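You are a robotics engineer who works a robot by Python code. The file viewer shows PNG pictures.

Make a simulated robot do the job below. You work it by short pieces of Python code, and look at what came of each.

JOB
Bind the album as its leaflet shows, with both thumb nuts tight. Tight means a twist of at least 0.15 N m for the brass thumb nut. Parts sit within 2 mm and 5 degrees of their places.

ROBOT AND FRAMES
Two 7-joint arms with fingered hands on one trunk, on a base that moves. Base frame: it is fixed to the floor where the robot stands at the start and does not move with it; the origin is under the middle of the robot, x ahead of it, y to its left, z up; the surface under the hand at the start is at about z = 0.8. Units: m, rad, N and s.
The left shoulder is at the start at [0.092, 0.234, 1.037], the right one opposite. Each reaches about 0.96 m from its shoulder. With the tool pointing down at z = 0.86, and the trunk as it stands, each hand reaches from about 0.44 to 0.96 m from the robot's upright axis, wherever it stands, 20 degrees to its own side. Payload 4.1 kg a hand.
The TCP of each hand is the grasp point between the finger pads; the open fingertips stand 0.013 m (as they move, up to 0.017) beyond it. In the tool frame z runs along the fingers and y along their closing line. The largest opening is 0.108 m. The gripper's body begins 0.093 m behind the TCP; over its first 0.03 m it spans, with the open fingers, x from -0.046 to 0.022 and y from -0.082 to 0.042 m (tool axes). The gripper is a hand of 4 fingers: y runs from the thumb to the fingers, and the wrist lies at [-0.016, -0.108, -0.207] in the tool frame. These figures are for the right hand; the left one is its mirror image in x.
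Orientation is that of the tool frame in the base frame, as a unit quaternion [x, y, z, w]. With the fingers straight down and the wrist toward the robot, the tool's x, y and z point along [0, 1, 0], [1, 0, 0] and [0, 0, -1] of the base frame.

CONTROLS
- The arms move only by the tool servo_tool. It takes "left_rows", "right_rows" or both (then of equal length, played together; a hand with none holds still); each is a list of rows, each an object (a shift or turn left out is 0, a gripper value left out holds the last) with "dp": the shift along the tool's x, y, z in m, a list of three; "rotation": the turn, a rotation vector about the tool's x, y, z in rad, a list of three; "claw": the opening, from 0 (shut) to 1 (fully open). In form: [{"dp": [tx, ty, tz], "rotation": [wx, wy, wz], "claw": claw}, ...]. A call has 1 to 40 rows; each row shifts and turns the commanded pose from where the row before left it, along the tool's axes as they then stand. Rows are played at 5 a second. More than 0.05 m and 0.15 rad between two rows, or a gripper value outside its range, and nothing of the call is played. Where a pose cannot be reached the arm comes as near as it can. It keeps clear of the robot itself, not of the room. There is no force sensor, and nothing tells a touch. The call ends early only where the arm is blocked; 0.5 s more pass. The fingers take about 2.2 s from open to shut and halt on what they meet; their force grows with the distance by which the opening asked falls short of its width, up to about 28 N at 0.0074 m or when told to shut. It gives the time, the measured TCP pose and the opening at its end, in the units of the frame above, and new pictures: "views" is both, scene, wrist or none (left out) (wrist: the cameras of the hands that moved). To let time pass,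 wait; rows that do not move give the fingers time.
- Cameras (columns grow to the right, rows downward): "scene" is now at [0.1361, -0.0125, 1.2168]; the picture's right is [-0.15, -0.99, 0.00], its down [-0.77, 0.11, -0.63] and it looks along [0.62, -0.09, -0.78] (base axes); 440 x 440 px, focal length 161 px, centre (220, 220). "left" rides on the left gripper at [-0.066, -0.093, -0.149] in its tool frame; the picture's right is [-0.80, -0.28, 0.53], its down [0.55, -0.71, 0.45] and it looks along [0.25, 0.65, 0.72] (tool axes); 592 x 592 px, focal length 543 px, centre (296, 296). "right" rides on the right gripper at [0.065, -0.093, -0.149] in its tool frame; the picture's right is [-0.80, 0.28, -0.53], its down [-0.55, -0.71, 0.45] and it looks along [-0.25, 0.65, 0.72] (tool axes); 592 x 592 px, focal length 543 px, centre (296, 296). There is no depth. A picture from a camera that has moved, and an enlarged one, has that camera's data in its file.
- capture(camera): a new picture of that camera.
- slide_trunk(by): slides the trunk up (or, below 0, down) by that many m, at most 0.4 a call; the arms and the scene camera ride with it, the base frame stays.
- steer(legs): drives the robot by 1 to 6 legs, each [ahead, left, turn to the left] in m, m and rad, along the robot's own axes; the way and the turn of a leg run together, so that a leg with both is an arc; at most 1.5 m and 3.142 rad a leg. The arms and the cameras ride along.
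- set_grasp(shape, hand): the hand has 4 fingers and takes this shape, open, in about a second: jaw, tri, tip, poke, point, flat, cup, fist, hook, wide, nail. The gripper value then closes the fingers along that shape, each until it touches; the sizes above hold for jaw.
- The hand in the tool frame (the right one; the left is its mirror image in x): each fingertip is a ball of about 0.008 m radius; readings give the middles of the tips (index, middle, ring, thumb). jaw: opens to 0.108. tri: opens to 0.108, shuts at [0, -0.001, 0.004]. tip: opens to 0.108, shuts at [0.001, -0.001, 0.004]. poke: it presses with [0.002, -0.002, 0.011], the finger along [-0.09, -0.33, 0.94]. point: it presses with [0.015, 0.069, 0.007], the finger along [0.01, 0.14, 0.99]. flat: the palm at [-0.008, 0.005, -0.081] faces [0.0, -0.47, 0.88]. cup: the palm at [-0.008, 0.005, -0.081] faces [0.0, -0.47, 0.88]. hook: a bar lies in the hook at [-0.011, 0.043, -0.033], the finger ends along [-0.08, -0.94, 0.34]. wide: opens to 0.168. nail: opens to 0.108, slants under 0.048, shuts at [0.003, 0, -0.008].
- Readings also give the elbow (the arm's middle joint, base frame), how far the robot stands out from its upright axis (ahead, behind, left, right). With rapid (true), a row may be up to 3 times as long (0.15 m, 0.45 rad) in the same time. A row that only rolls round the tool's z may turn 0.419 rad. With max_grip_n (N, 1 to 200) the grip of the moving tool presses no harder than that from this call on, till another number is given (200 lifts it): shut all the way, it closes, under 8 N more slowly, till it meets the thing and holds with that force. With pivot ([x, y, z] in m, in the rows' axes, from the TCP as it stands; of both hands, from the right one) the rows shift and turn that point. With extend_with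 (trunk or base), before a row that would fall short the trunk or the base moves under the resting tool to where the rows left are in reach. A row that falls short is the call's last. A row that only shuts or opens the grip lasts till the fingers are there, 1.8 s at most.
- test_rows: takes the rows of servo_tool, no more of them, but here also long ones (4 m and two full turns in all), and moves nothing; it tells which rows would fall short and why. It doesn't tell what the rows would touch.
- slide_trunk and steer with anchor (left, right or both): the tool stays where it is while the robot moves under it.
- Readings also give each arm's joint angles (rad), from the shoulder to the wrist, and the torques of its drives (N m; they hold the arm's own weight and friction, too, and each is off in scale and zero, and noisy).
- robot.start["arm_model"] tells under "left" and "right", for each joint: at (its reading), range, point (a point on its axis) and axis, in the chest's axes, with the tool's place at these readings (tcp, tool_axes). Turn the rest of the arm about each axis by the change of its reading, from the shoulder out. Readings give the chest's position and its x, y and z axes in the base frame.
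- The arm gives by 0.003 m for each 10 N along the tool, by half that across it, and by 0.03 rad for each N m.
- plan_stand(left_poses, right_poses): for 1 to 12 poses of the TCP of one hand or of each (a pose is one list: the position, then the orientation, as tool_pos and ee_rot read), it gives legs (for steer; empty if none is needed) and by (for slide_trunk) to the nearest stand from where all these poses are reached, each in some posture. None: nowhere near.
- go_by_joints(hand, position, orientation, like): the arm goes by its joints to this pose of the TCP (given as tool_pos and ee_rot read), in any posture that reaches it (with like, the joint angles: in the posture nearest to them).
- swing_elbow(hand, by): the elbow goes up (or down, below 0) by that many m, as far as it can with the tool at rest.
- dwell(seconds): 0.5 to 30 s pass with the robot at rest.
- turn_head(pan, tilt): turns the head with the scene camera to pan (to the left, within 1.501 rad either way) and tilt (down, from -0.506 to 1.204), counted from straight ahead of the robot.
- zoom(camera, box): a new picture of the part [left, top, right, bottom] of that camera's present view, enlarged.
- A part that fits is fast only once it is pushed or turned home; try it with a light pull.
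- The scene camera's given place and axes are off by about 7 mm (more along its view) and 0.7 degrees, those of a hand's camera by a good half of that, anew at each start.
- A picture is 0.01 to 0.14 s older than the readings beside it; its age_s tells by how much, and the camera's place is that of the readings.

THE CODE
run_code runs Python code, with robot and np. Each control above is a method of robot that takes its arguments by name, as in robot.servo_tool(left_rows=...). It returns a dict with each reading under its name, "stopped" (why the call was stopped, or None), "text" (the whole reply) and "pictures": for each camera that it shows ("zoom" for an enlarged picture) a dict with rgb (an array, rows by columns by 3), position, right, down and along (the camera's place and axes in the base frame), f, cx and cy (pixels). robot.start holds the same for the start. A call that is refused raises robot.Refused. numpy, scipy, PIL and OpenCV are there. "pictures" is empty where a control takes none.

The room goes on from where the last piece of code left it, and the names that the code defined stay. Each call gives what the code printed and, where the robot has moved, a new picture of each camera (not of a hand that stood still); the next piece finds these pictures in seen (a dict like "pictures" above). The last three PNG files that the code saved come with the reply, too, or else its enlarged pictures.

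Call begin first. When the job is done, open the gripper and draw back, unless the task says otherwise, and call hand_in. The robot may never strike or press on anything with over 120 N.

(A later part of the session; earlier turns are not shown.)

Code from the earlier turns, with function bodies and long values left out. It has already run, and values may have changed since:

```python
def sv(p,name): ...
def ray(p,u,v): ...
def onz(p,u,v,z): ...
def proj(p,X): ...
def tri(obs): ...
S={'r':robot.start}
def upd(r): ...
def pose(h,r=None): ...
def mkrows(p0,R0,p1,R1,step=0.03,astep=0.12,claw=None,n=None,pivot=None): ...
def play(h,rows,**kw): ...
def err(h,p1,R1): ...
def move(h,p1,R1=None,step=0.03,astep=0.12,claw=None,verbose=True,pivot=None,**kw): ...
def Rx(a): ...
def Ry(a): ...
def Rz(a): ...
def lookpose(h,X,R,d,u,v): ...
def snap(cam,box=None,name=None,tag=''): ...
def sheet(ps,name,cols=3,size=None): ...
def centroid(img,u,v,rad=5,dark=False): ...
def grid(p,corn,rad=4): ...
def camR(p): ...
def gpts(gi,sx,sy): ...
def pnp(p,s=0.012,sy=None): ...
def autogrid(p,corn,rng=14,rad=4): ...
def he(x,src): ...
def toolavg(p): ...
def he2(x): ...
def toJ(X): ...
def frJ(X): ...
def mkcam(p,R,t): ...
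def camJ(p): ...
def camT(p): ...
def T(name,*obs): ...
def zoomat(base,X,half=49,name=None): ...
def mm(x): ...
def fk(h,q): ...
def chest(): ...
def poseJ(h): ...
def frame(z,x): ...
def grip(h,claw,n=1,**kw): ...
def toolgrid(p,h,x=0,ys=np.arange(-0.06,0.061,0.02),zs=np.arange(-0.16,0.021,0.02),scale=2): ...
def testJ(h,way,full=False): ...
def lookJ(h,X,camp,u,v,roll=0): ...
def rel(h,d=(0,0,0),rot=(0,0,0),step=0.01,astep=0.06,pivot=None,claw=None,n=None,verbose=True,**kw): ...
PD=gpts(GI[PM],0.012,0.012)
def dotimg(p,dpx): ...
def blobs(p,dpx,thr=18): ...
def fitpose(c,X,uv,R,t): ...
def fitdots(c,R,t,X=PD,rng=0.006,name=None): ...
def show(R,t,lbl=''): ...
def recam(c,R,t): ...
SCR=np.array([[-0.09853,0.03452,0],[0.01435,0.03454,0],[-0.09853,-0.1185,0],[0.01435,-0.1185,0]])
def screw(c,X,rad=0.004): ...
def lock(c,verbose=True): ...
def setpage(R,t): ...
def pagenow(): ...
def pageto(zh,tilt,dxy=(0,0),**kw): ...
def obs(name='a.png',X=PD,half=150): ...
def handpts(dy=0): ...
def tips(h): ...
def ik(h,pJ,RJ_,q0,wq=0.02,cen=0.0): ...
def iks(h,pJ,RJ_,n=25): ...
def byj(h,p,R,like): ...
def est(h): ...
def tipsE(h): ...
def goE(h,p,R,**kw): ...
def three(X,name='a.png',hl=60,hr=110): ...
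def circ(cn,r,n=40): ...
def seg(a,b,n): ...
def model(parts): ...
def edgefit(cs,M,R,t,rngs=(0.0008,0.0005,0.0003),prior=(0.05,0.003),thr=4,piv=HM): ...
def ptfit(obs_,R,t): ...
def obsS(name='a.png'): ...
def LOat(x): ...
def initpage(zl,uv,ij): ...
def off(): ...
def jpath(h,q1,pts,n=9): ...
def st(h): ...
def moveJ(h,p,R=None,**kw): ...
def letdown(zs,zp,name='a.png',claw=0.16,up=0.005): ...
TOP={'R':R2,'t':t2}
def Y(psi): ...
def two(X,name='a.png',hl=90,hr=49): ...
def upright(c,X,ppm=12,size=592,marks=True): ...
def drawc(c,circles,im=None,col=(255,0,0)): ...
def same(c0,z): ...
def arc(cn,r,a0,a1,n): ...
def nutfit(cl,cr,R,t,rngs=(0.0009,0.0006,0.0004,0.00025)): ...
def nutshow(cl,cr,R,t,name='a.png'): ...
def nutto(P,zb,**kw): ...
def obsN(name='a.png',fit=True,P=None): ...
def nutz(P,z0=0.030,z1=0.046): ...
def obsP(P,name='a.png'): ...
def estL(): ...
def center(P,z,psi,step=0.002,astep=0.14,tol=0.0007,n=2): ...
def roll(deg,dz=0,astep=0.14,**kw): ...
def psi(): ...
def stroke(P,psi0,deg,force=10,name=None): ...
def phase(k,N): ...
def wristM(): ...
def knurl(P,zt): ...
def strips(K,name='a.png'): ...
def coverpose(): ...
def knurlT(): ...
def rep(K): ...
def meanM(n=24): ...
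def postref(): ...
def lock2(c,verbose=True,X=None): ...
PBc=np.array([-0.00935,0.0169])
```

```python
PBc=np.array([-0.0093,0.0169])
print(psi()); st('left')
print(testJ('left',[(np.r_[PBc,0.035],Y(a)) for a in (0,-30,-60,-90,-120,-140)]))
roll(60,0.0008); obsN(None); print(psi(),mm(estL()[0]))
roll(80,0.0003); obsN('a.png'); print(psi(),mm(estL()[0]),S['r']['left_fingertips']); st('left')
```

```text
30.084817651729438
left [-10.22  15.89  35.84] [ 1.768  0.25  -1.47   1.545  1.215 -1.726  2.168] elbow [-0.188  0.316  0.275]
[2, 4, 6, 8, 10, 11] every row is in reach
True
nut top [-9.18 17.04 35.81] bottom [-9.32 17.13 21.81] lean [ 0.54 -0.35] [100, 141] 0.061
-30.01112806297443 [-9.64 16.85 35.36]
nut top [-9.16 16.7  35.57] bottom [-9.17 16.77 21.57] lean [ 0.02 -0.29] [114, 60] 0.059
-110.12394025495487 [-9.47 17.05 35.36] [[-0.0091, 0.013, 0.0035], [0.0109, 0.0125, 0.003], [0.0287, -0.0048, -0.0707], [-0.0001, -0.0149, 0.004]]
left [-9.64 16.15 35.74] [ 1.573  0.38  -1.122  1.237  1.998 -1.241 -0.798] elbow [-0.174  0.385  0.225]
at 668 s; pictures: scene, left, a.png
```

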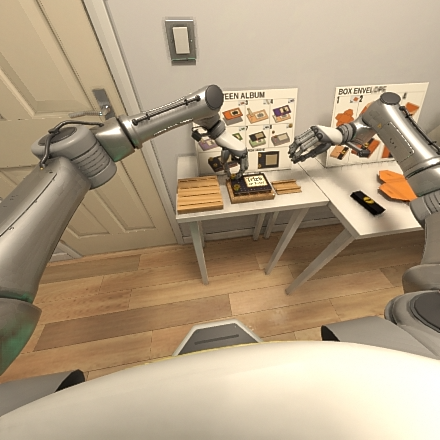

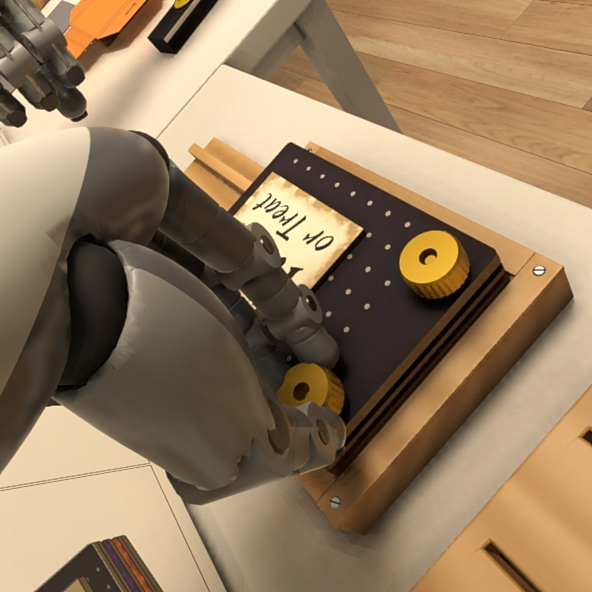

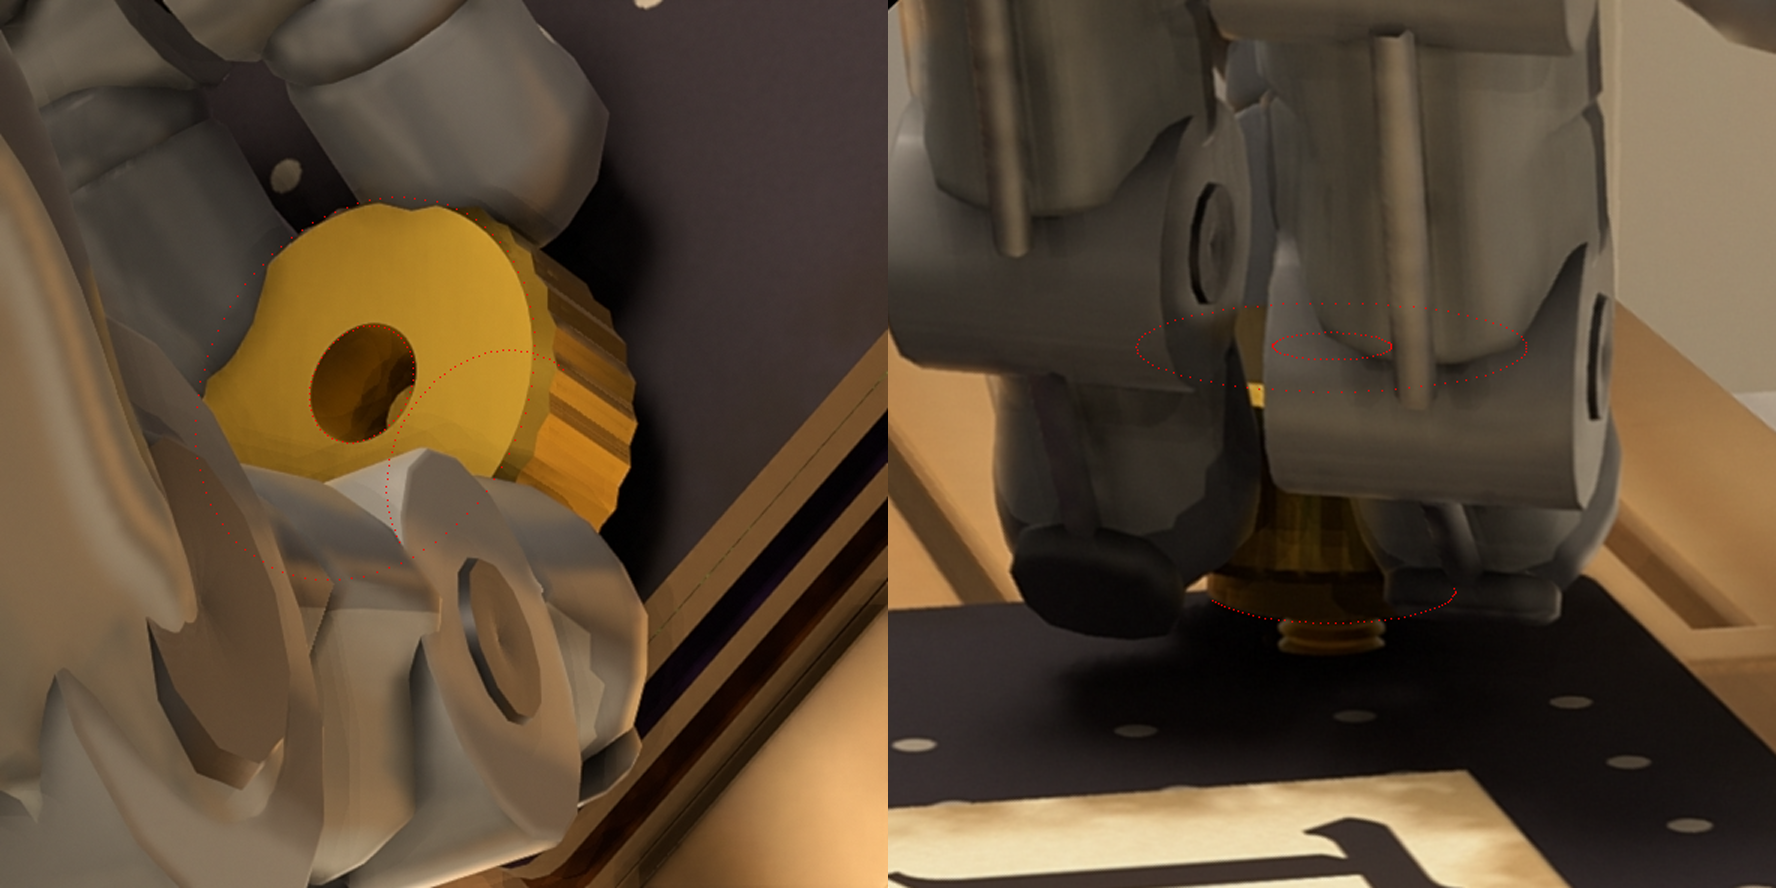

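```python
PBc=np.array([-0.0092,0.0169])
grip('left',0.29); roll(-150,0,astep=0.2); obsP(PBc,None); st('left')
stroke(PBc,40,160); st('left')
stroke(PBc,40,160,name='a.png'); st('left')
```

```text
left opening 0.0314 [[-0.0093, 0.023, 0.0053], [0.0098, 0.0227, 0.0033], [0.0269, -0.0086, -0.0602], [0.0025, -0.0239, 0.0035]]
nut top [-9.09 17.02 35.59] bottom [-9.06 16.96 21.59] lean [-0.11  0.23] [126, 182] 0.065
left [-10.02  14.29  34.84] [ 1.824  0.206 -1.518  1.463  1.33  -1.749  2.304] elbow [-0.195  0.292  0.286]
centred: off [0.14 0.14 0.18] rot [ 0.08  0.27 -0.16]
left opening 0.0145 [[-0.0097, 0.0134, 0.0052], [0.0097, 0.0141, 0.0038], [0.0272, -0.0076, -0.062], [-0.0004, -0.0177, 0.0033]]
  psi -120.6 [-9.12 16.67 35.51] [[-0.0105, 0.013, 0.0054], [0.0093, 0.0146, 0.0037], [0.0269, -0.0046, -0.0708], [0.0003, -0.0178, 0.0025]]
left opening 0.0314 [[-0.0104, 0.023, 0.0049], [0.0092, 0.024, 0.0036], [0.0271, -0.0062, -0.06], [0.0017, -0.0237, 0.0024]]
nut top [-9.14 17.07 35.13] bottom [-9.13 17.06 21.13] lean [-0.03  0.07] [132, 182] 0.055
left [-9.76 16.08 36.24] [ 1.841  0.204 -1.55   1.464  1.351 -1.724  2.302] elbow [-0.194  0.29   0.297]
centred: off [-0.19 -0.43  0.28] rot [ 0.12  0.04 -0.26]
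left opening 0.0169 [[-0.01, 0.0141, 0.0051], [0.0096, 0.0142, 0.0034], [0.0267, -0.0068, -0.0643], [0.0003, -0.0182, 0.0032]]
  psi -120.1 [-9.19 17.34 35.65] [[-0.01, 0.0141, 0.0051], [0.0096, 0.0142, 0.0034], [0.0287, -0.0055, -0.0709], [0.0002, -0.0169, 0.0027]]
left opening 0.0325 [[-0.0091, 0.0231, 0.0037], [0.0104, 0.0229, 0.004], [0.0269, -0.0079, -0.0597], [0.0008, -0.024, 0.0039]]
nut top [-9.18 17.1  34.71] bottom [-9.19 17.08 20.71] lean [0.06 0.11] [129, 174] 0.059
left [-11.03  15.59  35.04] [ 1.902  0.206 -1.628  1.47   1.422 -1.649  2.32 ] elbow [-0.201  0.286  0.32 ]
at 695 s; pictures: scene, left, a.png
```

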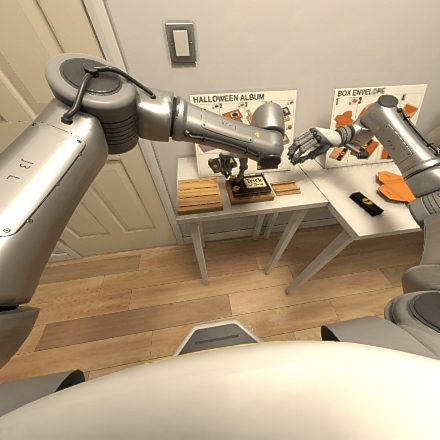

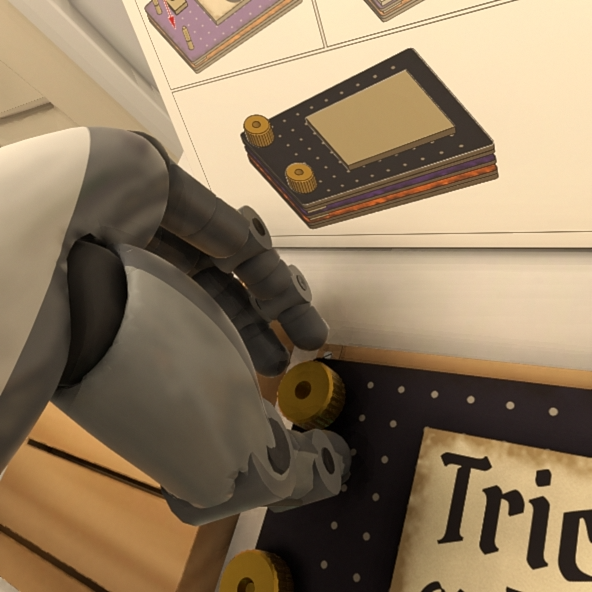

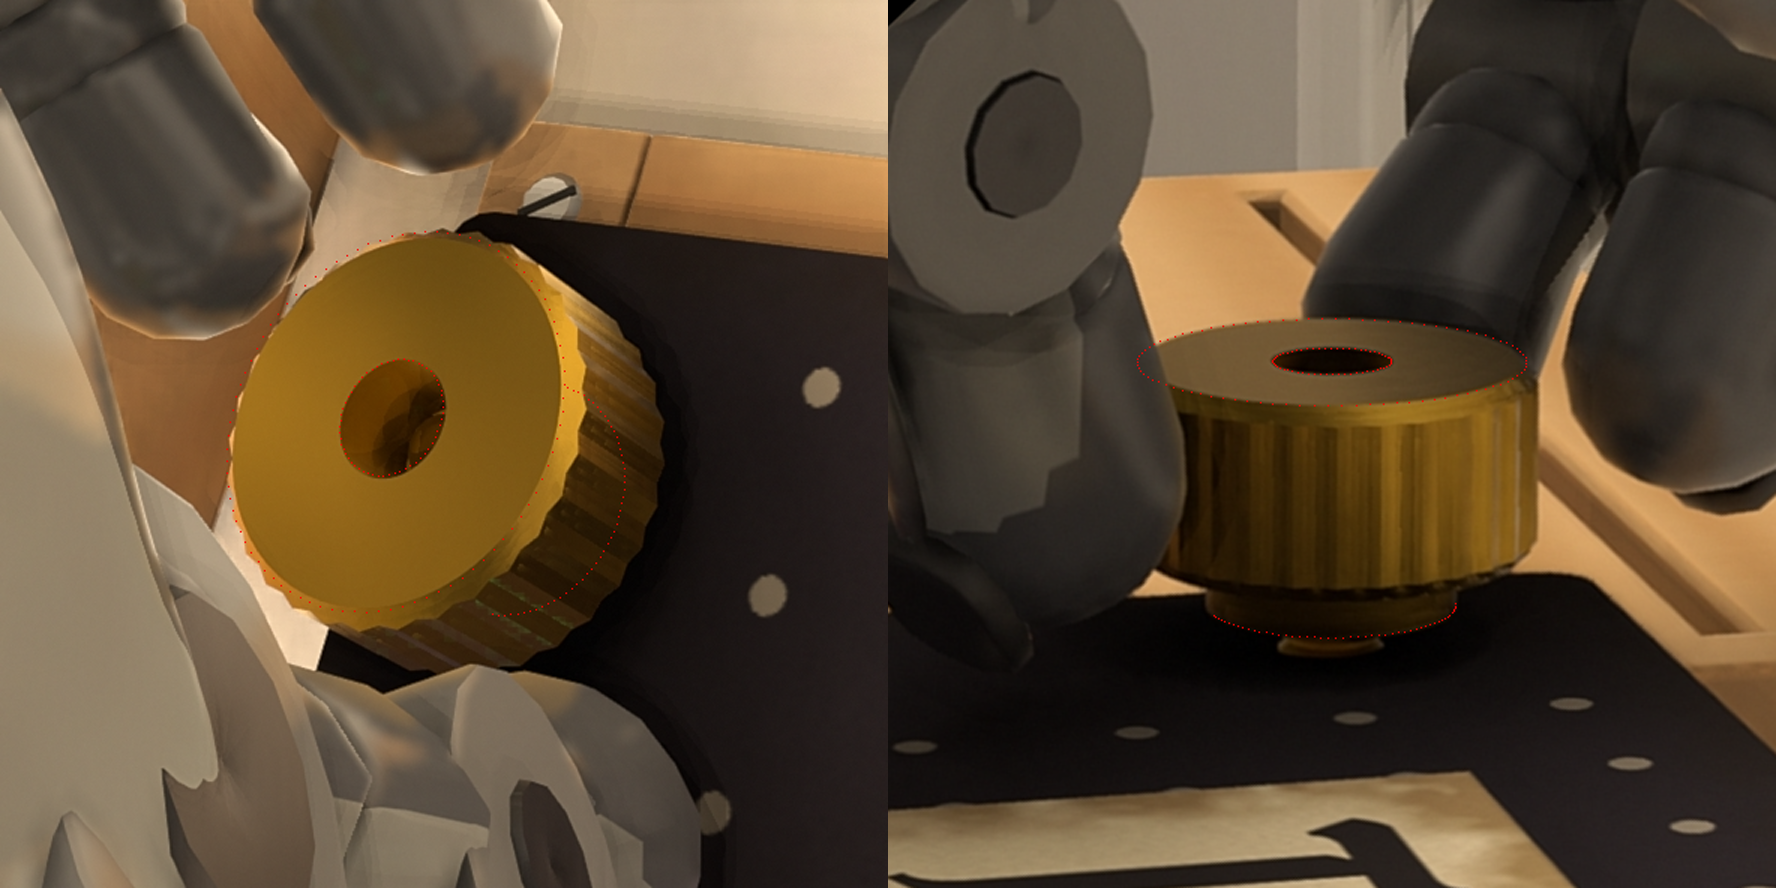

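```python
PBc=np.array([-0.0092,0.0170])
def elb(zmax=0.30):
    z=toJ(np.array(S['r']['left_elbow']))[2]
    if z>zmax: upd(robot.swing_elbow(hand='left',by=float(0.26-z))); st('left')
for i in range(4):
    elb(); stroke(PBc,38,160,name='a.png' if i==3 else None)
st('left')
```

```text
left [-10.71  16.02  34.74] [ 1.758  0.192 -1.45   1.456  1.25  -1.82   2.271] elbow [-0.19   0.294  0.268]
centred: off [ 0.59 -0.25 -0.29] rot [-0.16  0.11  0.18]
left opening 0.0196 [[-0.009, 0.0144, 0.0045], [0.0099, 0.015, 0.004], [0.027, -0.0079, -0.0603], [-0.0002, -0.021, 0.0032]]
  psi -122.1 [-9.15 16.03 34.26] [[-0.0099, 0.014, 0.0055], [0.0094, 0.0129, 0.0042], [0.0275, -0.0035, -0.0708], [0.0, -0.0185, 0.0028]]
left opening 0.0302 [[-0.0092, 0.0221, 0.0041], [0.0082, 0.0237, 0.0037], [0.0269, -0.0087, -0.0607], [0.002, -0.0234, 0.003]]
nut top [-9.12 16.94 34.36] bottom [-9.11 16.94 20.36] lean [-0.02  0.01] [126, 185] 0.048
centred: off [-0.27  0.04  0.59] rot [-0.46 -0.25  0.11]
left opening 0.0167 [[-0.0088, 0.0158, 0.0037], [0.0083, 0.0158, 0.0046], [0.0264, -0.0073, -0.0597], [0.0003, -0.0165, 0.0032]]
  psi -122.1 [-8.71 17.81 34.31] [[-0.0096, 0.0144, 0.0051], [0.0091, 0.0149, 0.0029], [0.0285, -0.0038, -0.0708], [-0.0001, -0.0146, 0.0029]]
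left opening 0.0314 [[-0.0105, 0.023, 0.0045], [0.0081, 0.0241, 0.0042], [0.0274, -0.0073, -0.0607], [0.0018, -0.0243, 0.0031]]
nut top [-9.06 16.88 33.97] bottom [-9.04 16.88 19.97] lean [-0.06  0.01] [131, 179] 0.049
left [-11.83  17.25  36.04] [ 1.772  0.209 -1.459  1.48   1.258 -1.794  2.257] elbow [-0.191  0.299  0.271]
centred: off [0.27 0.66 0.24] rot [-0.04  0.14  0.37]
left opening 0.0174 [[-0.0102, 0.0139, 0.0034], [0.0095, 0.0139, 0.0038], [0.0264, -0.0066, -0.0606], [0.001, -0.0179, 0.0031]]
  psi -122.1 [-8.31 16.95 35.31] [[-0.0098, 0.0139, 0.0048], [0.0089, 0.0141, 0.0046], [0.0271, -0.0047, -0.0707], [0.0, -0.0172, 0.0029]]
left opening 0.035 [[-0.0087, 0.0241, 0.0034], [0.0091, 0.0234, 0.0039], [0.0279, -0.0079, -0.0617], [0.0026, -0.0253, 0.0036]]
nut top [-9.12 16.99 33.49] bottom [-9.12 16.99 19.49] lean [ 0.01 -0.02] [128, 159] 0.045
left [-9.98 18.   34.14] [ 1.752  0.201 -1.435  1.468  1.229 -1.82   2.246] elbow [-0.188  0.301  0.262]
centred: off [-0.1   0.18  0.07] rot [ 0.07 -0.04  0.1 ]
left opening 0.0177 [[-0.01, 0.014, 0.0041], [0.0097, 0.0142, 0.004], [0.0274, -0.0084, -0.0623], [0.0002, -0.0177, 0.0024]]
  psi -122.0 [-8.49 16.89 33.6 ] [[-0.0106, 0.0138, 0.005], [0.0102, 0.0132, 0.0039], [0.0272, -0.0056, -0.0707], [-0.0003, -0.0168, 0.0032]]
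left opening 0.0316 [[-0.0085, 0.0241, 0.0054], [0.009, 0.0226, 0.0041], [0.0269, -0.0068, -0.0604], [0.0012, -0.0244, 0.003]]
nut top [-9.17 16.9  33.09] bottom [-9.21 16.94 19.09] lean [ 0.14 -0.16] [104, 146] 0.043
left [-9.7  17.1  34.24] [ 1.854  0.22  -1.552  1.482  1.353 -1.705  2.285] elbow [-0.198  0.294  0.297]
at 745 s; pictures: scene, a.png
```

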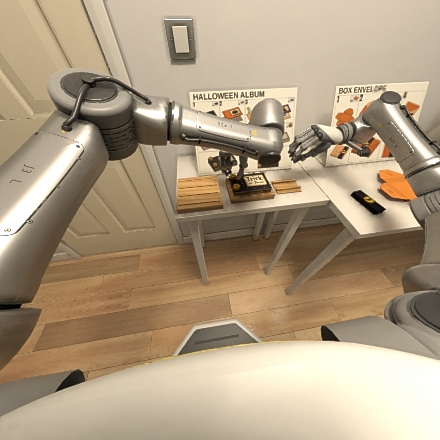

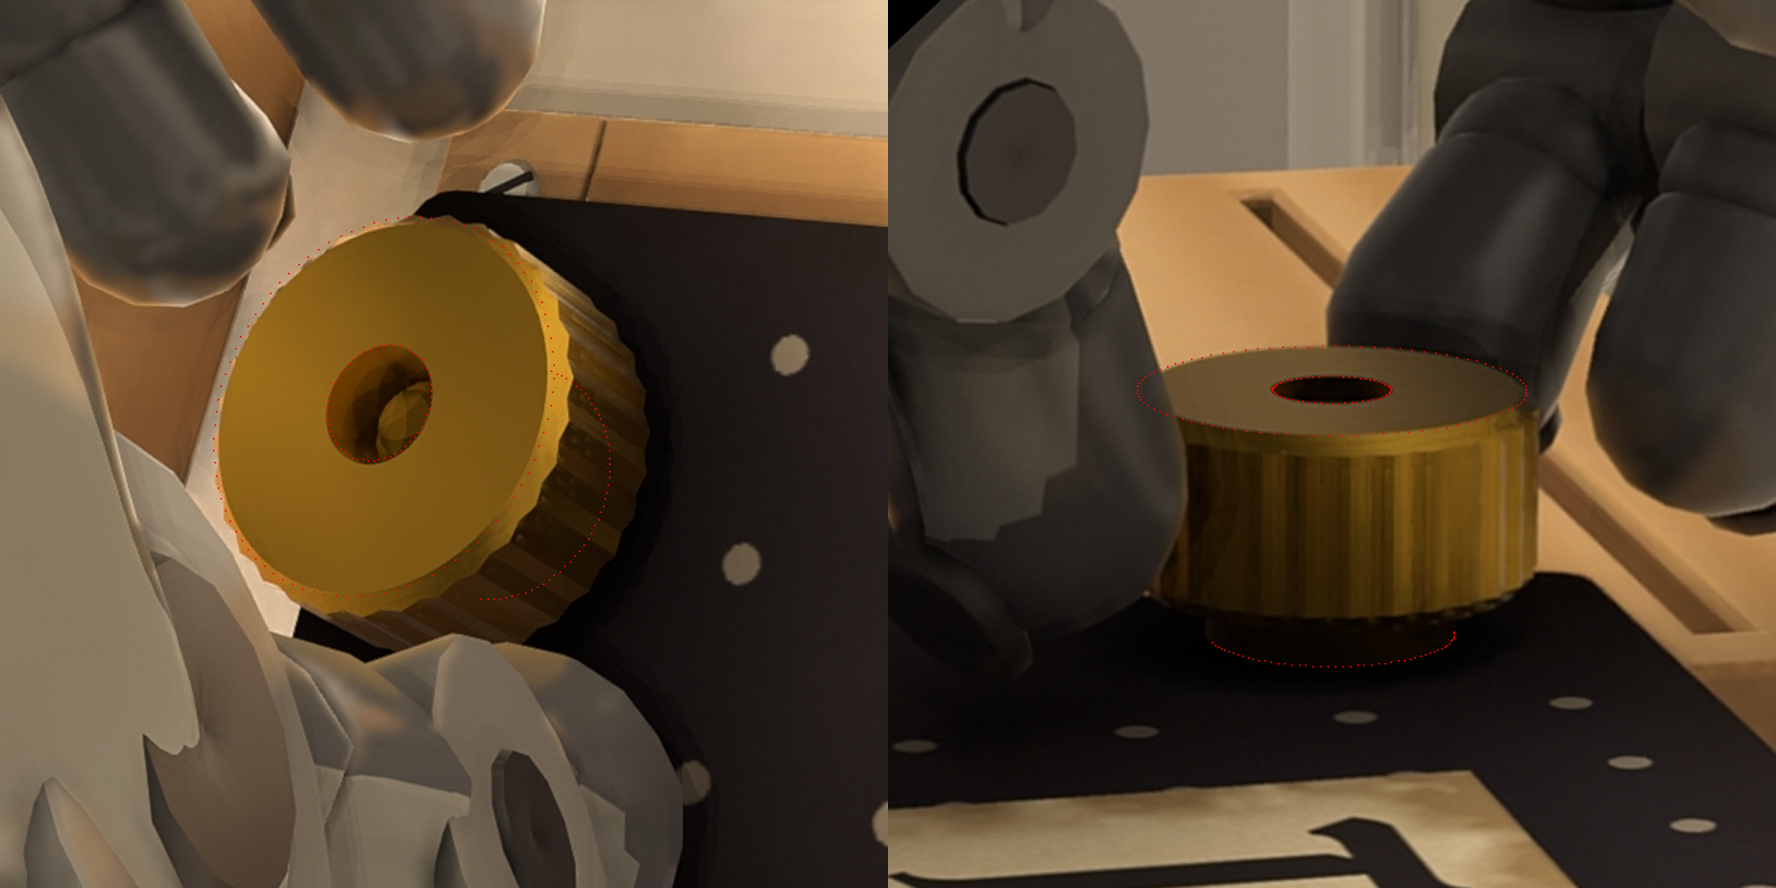

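```python
elb(0.28); stroke(PBc,38,160,name='a.png'); elb(0.28)
center(PBc,0.0345,35)
roll(80); mB0=meanM(30); st('left')
```

```text
left [-9.99 17.18 34.34] [ 1.737  0.199 -1.417  1.47   1.215 -1.834  2.239] elbow [-0.186  0.301  0.259]
centred: off [ 0.06 -0.3   0.56] rot [-0.09  0.09 -0.02]
left opening 0.0183 [[-0.0101, 0.0152, 0.0038], [0.0085, 0.0138, 0.0033], [0.0276, -0.007, -0.0659], [0.0003, -0.0185, 0.0034]]
  psi -122.0 [-8.63 17.07 33.77] [[-0.009, 0.0153, 0.0039], [0.0102, 0.0133, 0.0041], [0.027, -0.0049, -0.0707], [0.0008, -0.016, 0.003]]
left opening 0.0325 [[-0.009, 0.0236, 0.0041], [0.0091, 0.0247, 0.0046], [0.0267, -0.0079, -0.0616], [0.0012, -0.0238, 0.0027]]
nut top [-9.17 16.92 32.82] bottom [-9.19 16.9  18.82] lean [0.1 0.1] [94, 138] 0.047
left [-10.32  17.47  34.54] [ 1.752  0.202 -1.433  1.466  1.237 -1.819  2.238] elbow [-0.189  0.299  0.266]
centred: off [-0.2   0.19  0.38] rot [ 0.07 -0.31  0.13]
M 0.227 +- 0.015 [18.22  5.98 10.15 -1.68 -1.41  0.62 -0.15] psi -44.9
left [-9.69 15.96 33.74] [ 1.655  0.543 -1.438  1.756  1.162 -0.967  0.956] elbow [-0.182  0.434  0.261]
at 775 s; pictures: scene, left, a.png
```

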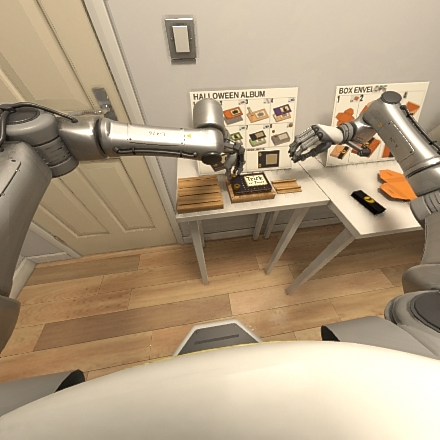

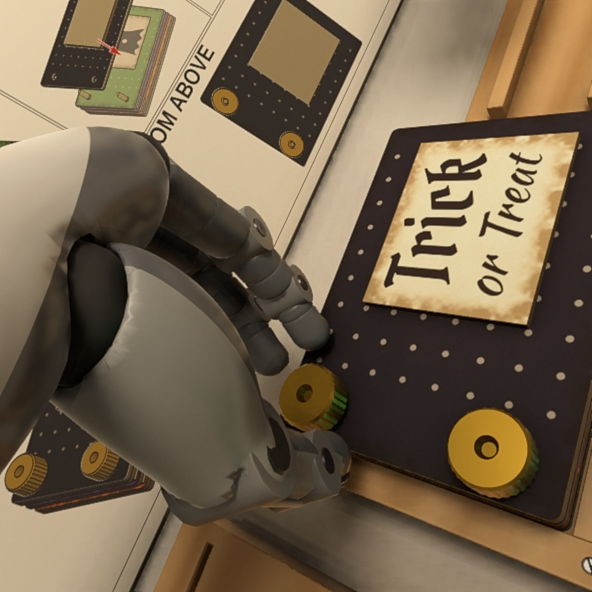

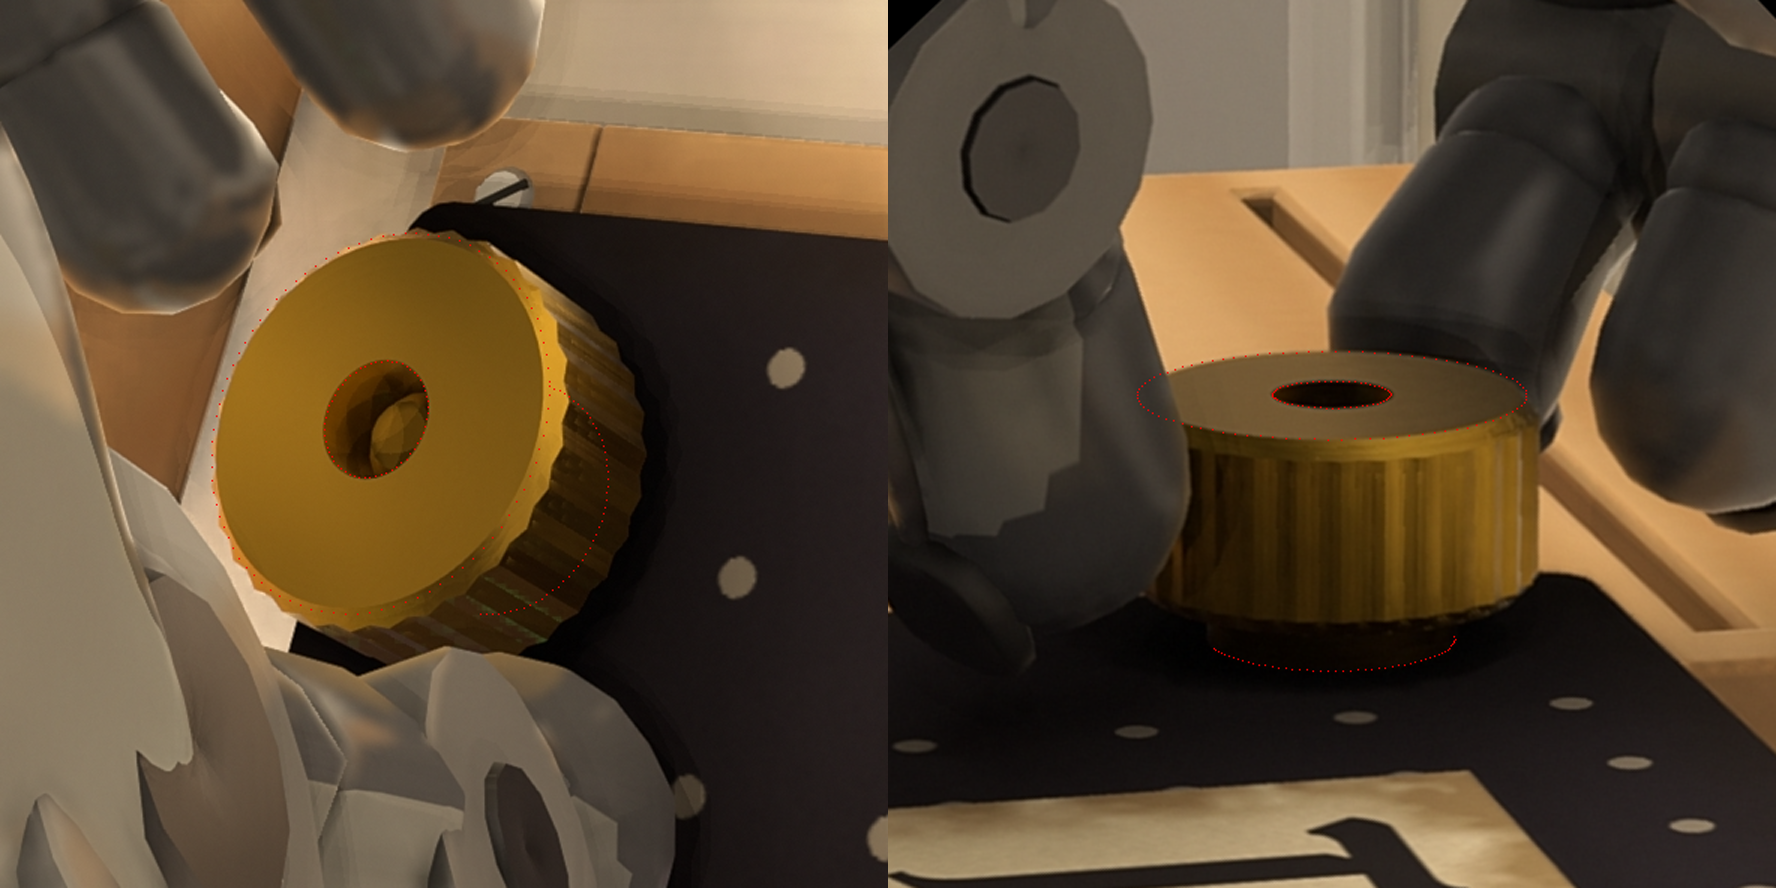

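```python
def tight(P,force=10,deg=80,n=24,z=0.0343,pend=-45):
    roll(psi()-(pend+deg),0,astep=0.2); elb(0.285); center(P,z,pend+deg)
    grip('left',0.0,max_grip_n=force); K=[knurlT()]
    for k in range(4): roll(deg/4,astep=0.07); K.append(knurlT())
    m=meanM(n); grip('left',0.29); roll(2,astep=0.02); m0=meanM(n)
    print('TWIST',round(m-m0,3)); rep(K); return m,m0
LB=[tight(PBc)]; LB.append(tight(PBc))
```

```text
centred: off [-0.33  0.29  0.34] rot [ 0.4  -0.07 -0.02]
left opening 0.0149 [[-0.0091, 0.0148, 0.0043], [0.0095, 0.0135, 0.0043], [0.0266, -0.007, -0.0643], [-0.0004, -0.017, 0.0033]]
M 0.271 +- 0.016 [19.15  6.96 10.68 -2.86 -1.63  0.43 -0.24] psi -45.1
left opening 0.0301 [[-0.0091, 0.0238, 0.0054], [0.0091, 0.0236, 0.0038], [0.0269, -0.0073, -0.0612], [0.0014, -0.0253, 0.0025]]
M 0.235 +- 0.016 [18.2   6.1  10.15 -2.19 -1.38  0.66 -0.17] psi -47.0
TWIST 0.036
34.8 [0.04 0.96 2.  ] [ -9.1  14.8   9.5  13.5  -0.4 -17. ] 0.28
14.8 [0.26 0.74 2.  ] [ -9.3  13.5   9.5  12.5  -0.4 -17. ] 0.39
-5.3 [0.16 1.   2.  ] [ -9.7  14.4  10.2  13.9  -0.4 -17. ] 0.42
-25.3 [0.06 0.62 2.  ] [ -9.7  14.4  10.   13.3  -0.4 -17. ] 0.33
-45.2 [0.04 0.88 2.  ] [ -8.3  13.9   9.7  13.5  -0.4 -17. ] 0.22
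centred: off [-0.41  0.23 -0.11] rot [0.29 0.01 0.03]
left opening 0.0132 [[-0.0101, 0.0153, 0.0049], [0.0086, 0.0147, 0.005], [0.0274, -0.0075, -0.0612], [0.0007, -0.0171, 0.0042]]
M 0.295 +- 0.017 [19.28  7.02 10.85 -3.17 -1.83  0.68 -0.22] psi -45.0
left opening 0.0292 [[-0.0102, 0.0229, 0.0048], [0.0089, 0.024, 0.004], [0.027, -0.0073, -0.0596], [0.002, -0.0245, 0.0032]]
M 0.231 +- 0.016 [18.23  6.22  9.82 -2.11 -1.35  0.63 -0.17] psi -47.1
TWIST 0.064
34.9 [0.14 0.62 2.  ] [-10.1  15.3   8.6  14.7   0.7 -17.1] 0.29
14.8 [0.52 1.04 2.  ] [ -8.6  14.3  10.1  13.7   0.  -16.3] 0.42
-5.2 [0.26 1.22 2.  ] [ -8.6  14.3  10.1  13.7   0.  -16.3] 0.36
-25.1 [-0.16  1.2   2.  ] [ -9.7  14.   10.1  13.7   0.  -16.3] 0.39
-45.1 [-0.22  1.1   2.  ] [ -9.7  14.    8.8  14.    0.  -16.3] 0.32
at 850 s; pictures: scene, left, a.png
```

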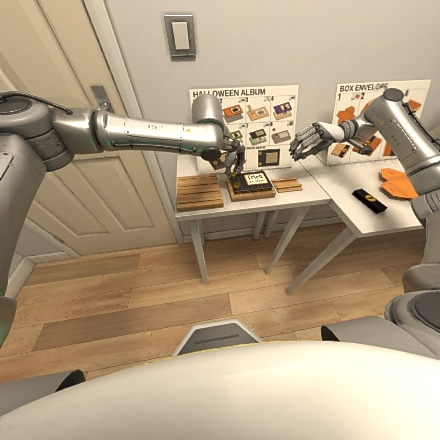

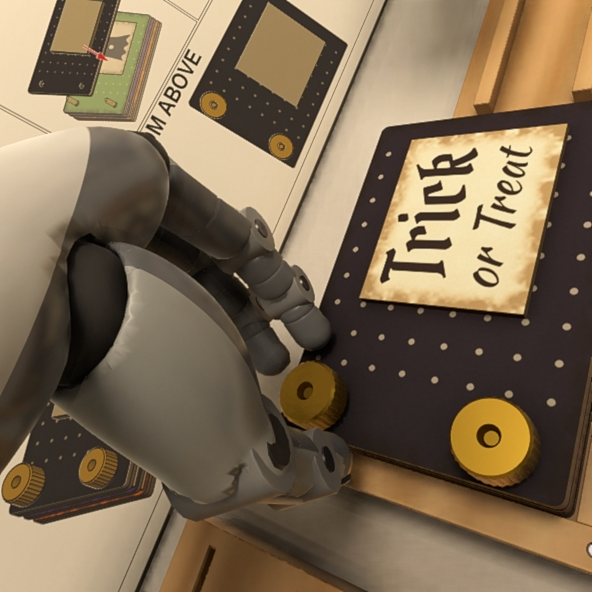

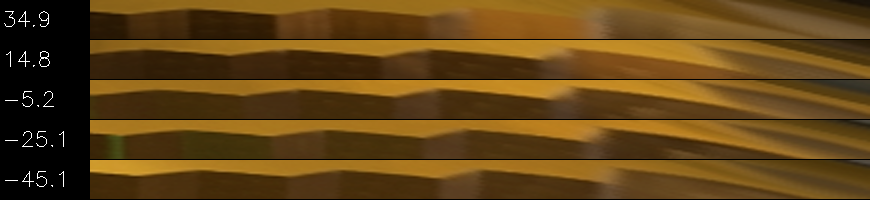

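```python
coverpose(); show(TOP['R'],TOP['t'],'before')
b=snap('right'); z=zoomat(b,[-0.045,-0.04,0.01],130)
sheet([upright(camJ(z),[-0.042,-0.04,0.012],ppm=6,size=888),z],'a.png',size=888)
```

```text
no screws
cover HB [-9.74 16.15 18.4 ] HF [-73.74  16.25  18.37] rpy [-0.43 -0.02 -0.09]
24 0.4 [-41.83 -41.8   18.82]
before HB [-9.69 16.77 18.87] HF [-73.68  16.5   18.79] rpy [ 0.07 -0.07  0.24]
at 850 s; pictures: a.png
```

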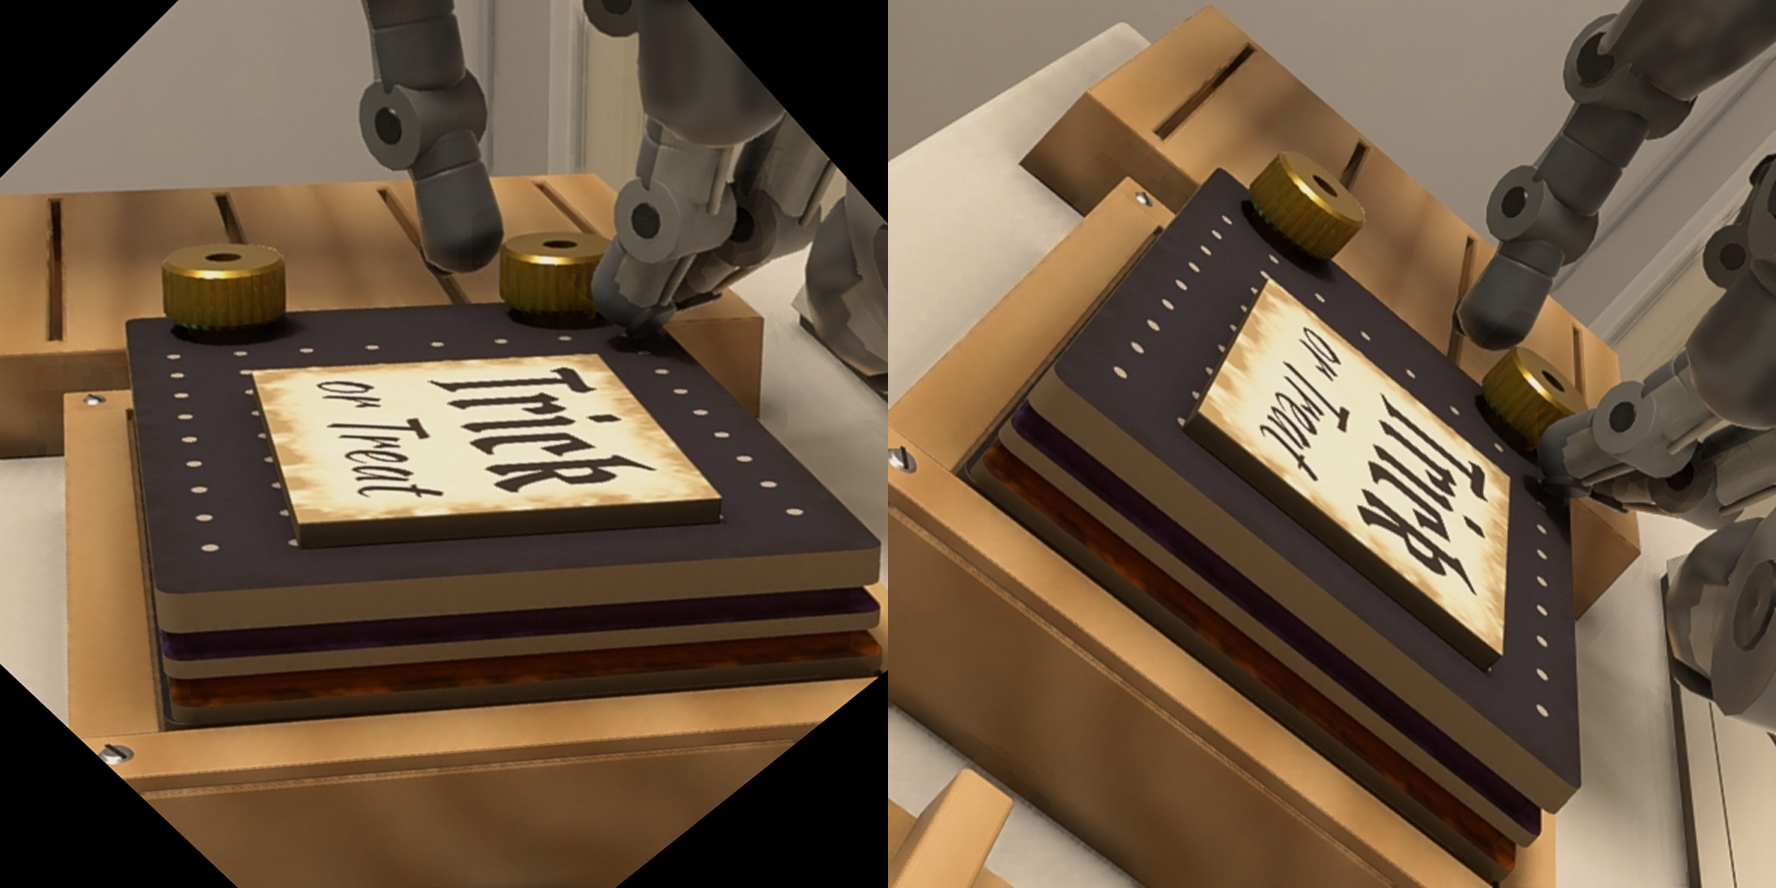

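```python
LB.append(tight(PBc,12)); LB.append(tight(PBc,12))
```

```text
centred: off [ 0.11 -0.61 -0.29] rot [0.29 0.01 0.1 ]
left opening 0.0126 [[-0.0096, 0.0135, 0.0048], [0.009, 0.0154, 0.0041], [0.0273, -0.0067, -0.0613], [0.0003, -0.0173, 0.0032]]
M 0.396 +- 0.014 [18.2   6.97  9.77 -3.34 -1.71  0.28 -0.37] psi -44.9
left opening 0.034 [[-0.0086, 0.0235, 0.0038], [0.0086, 0.0238, 0.0038], [0.0276, -0.0081, -0.0609], [0.0026, -0.0236, 0.0021]]
M 0.205 +- 0.013 [18.06  6.12 10.07 -1.99 -1.37  0.64 -0.15] psi -47.1
TWIST 0.191
34.8 [0.76 0.68 2.  ] [ -9.6  13.5   9.   15.4   0.3 -17.3] 0.2
14.8 [1.02 1.22 2.  ] [ -9.6  13.5   9.2  13.5  -0.1 -15.5] 0.49
-4.9 [0.76 1.24 2.  ] [ -9.6  13.5   8.9  13.9  -0.1 -15.5] 0.53
-24.9 [0.5 1.1 2. ] [ -9.6  13.5   8.9  13.9  -0.1 -15.5] 0.54
-45.0 [0.28 0.92 2.  ] [ -9.6  13.5   8.9  13.9  -0.1 -15.5] 0.33
centred: off [-0.14 -0.3   0.22] rot [ 0.21 -0.12  0.09]
left opening 0.0154 [[-0.0097, 0.0131, 0.004], [0.0094, 0.0144, 0.0043], [0.0265, -0.008, -0.0623], [-0.0006, -0.0171, 0.0028]]
M 0.367 +- 0.014 [18.3   3.54 11.1   1.9  -0.65  1.88 -0.02] psi -44.6
left opening 0.0336 [[-0.0096, 0.0229, 0.0038], [0.0103, 0.0234, 0.0047], [0.0268, -0.0084, -0.0592], [0.0009, -0.0234, 0.0025]]
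M 0.248 +- 0.016 [18.26  6.21 10.06 -2.18 -1.38  0.66 -0.18] psi -47.0
TWIST 0.119
34.8 [0.06 0.1  2.  ] [ -9.7  13.1   9.4  14.4  -0.6 -17.1] 0.37
15.2 [-0.16  0.32  2.  ] [ -9.3  12.9   9.3  12.   -0.6 -17.1] 0.48
-4.8 [-2.3   0.02  2.  ] [ -8.4  13.9   9.5   9.8  -0.6 -17.1] 0.59
-25.0 [-4.    0.36  2.  ] [ -8.6  15.8   9.8   9.2  -0.6 -17.1] 0.53
-44.6 [-3.42  0.42  2.  ] [-10.3  14.9  10.1   9.9  -0.9 -16.2] 0.43
at 922 s; pictures: scene, left, a.png
```

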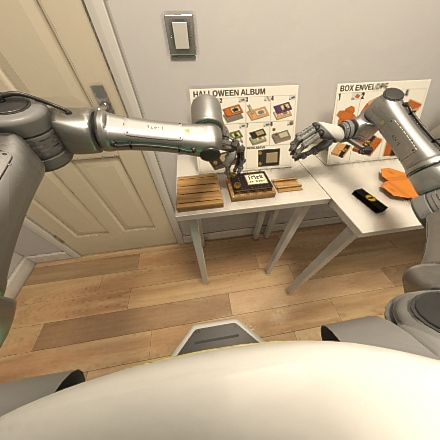

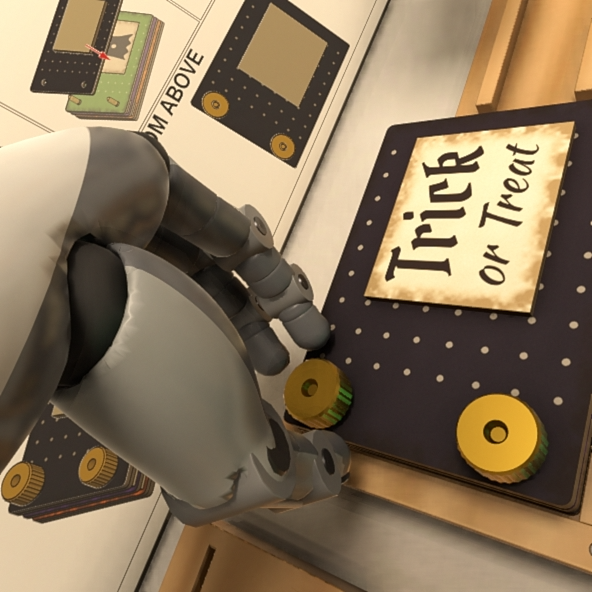

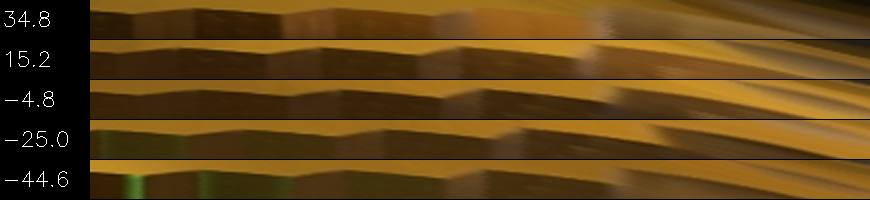

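```python
b=snap('right'); z=zoomat(b,[-0.045,-0.04,0.01],130); cz=camJ(z)
print(mm(SCR))
bl=snap('left'); cl=camJ(bl)
W=[np.array(SCR),PD@TOP['R'].T+TOP['t']]
sheet([upright(cz,[-0.042,-0.04,0.012],ppm=6,size=888),drawc(cz,W)],'a.png',size=888)
zz=zoomat(bl,[-0.06,-0.02,0.01],150)
sheet([drawc(camJ(zz),W)],'b.png',size=888)
R,t,n,e=fitdots(camJ(zz),TOP['R'],TOP['t'],rng=0.004); show(R,t,'cover'); print(n,e)
```

```text
[[ -98.74   34.59    0.  ]
 [  14.2    34.62    0.  ]
 [ -98.53 -118.5     0.  ]
 [  14.35 -118.5     0.  ]]
cover HB [-10.12  15.31  17.57] HF [-74.12  15.59  17.77] rpy [-0.4   0.18 -0.26]
23 0.19313308565940018
at 922 s; pictures: a.png, b.png
```

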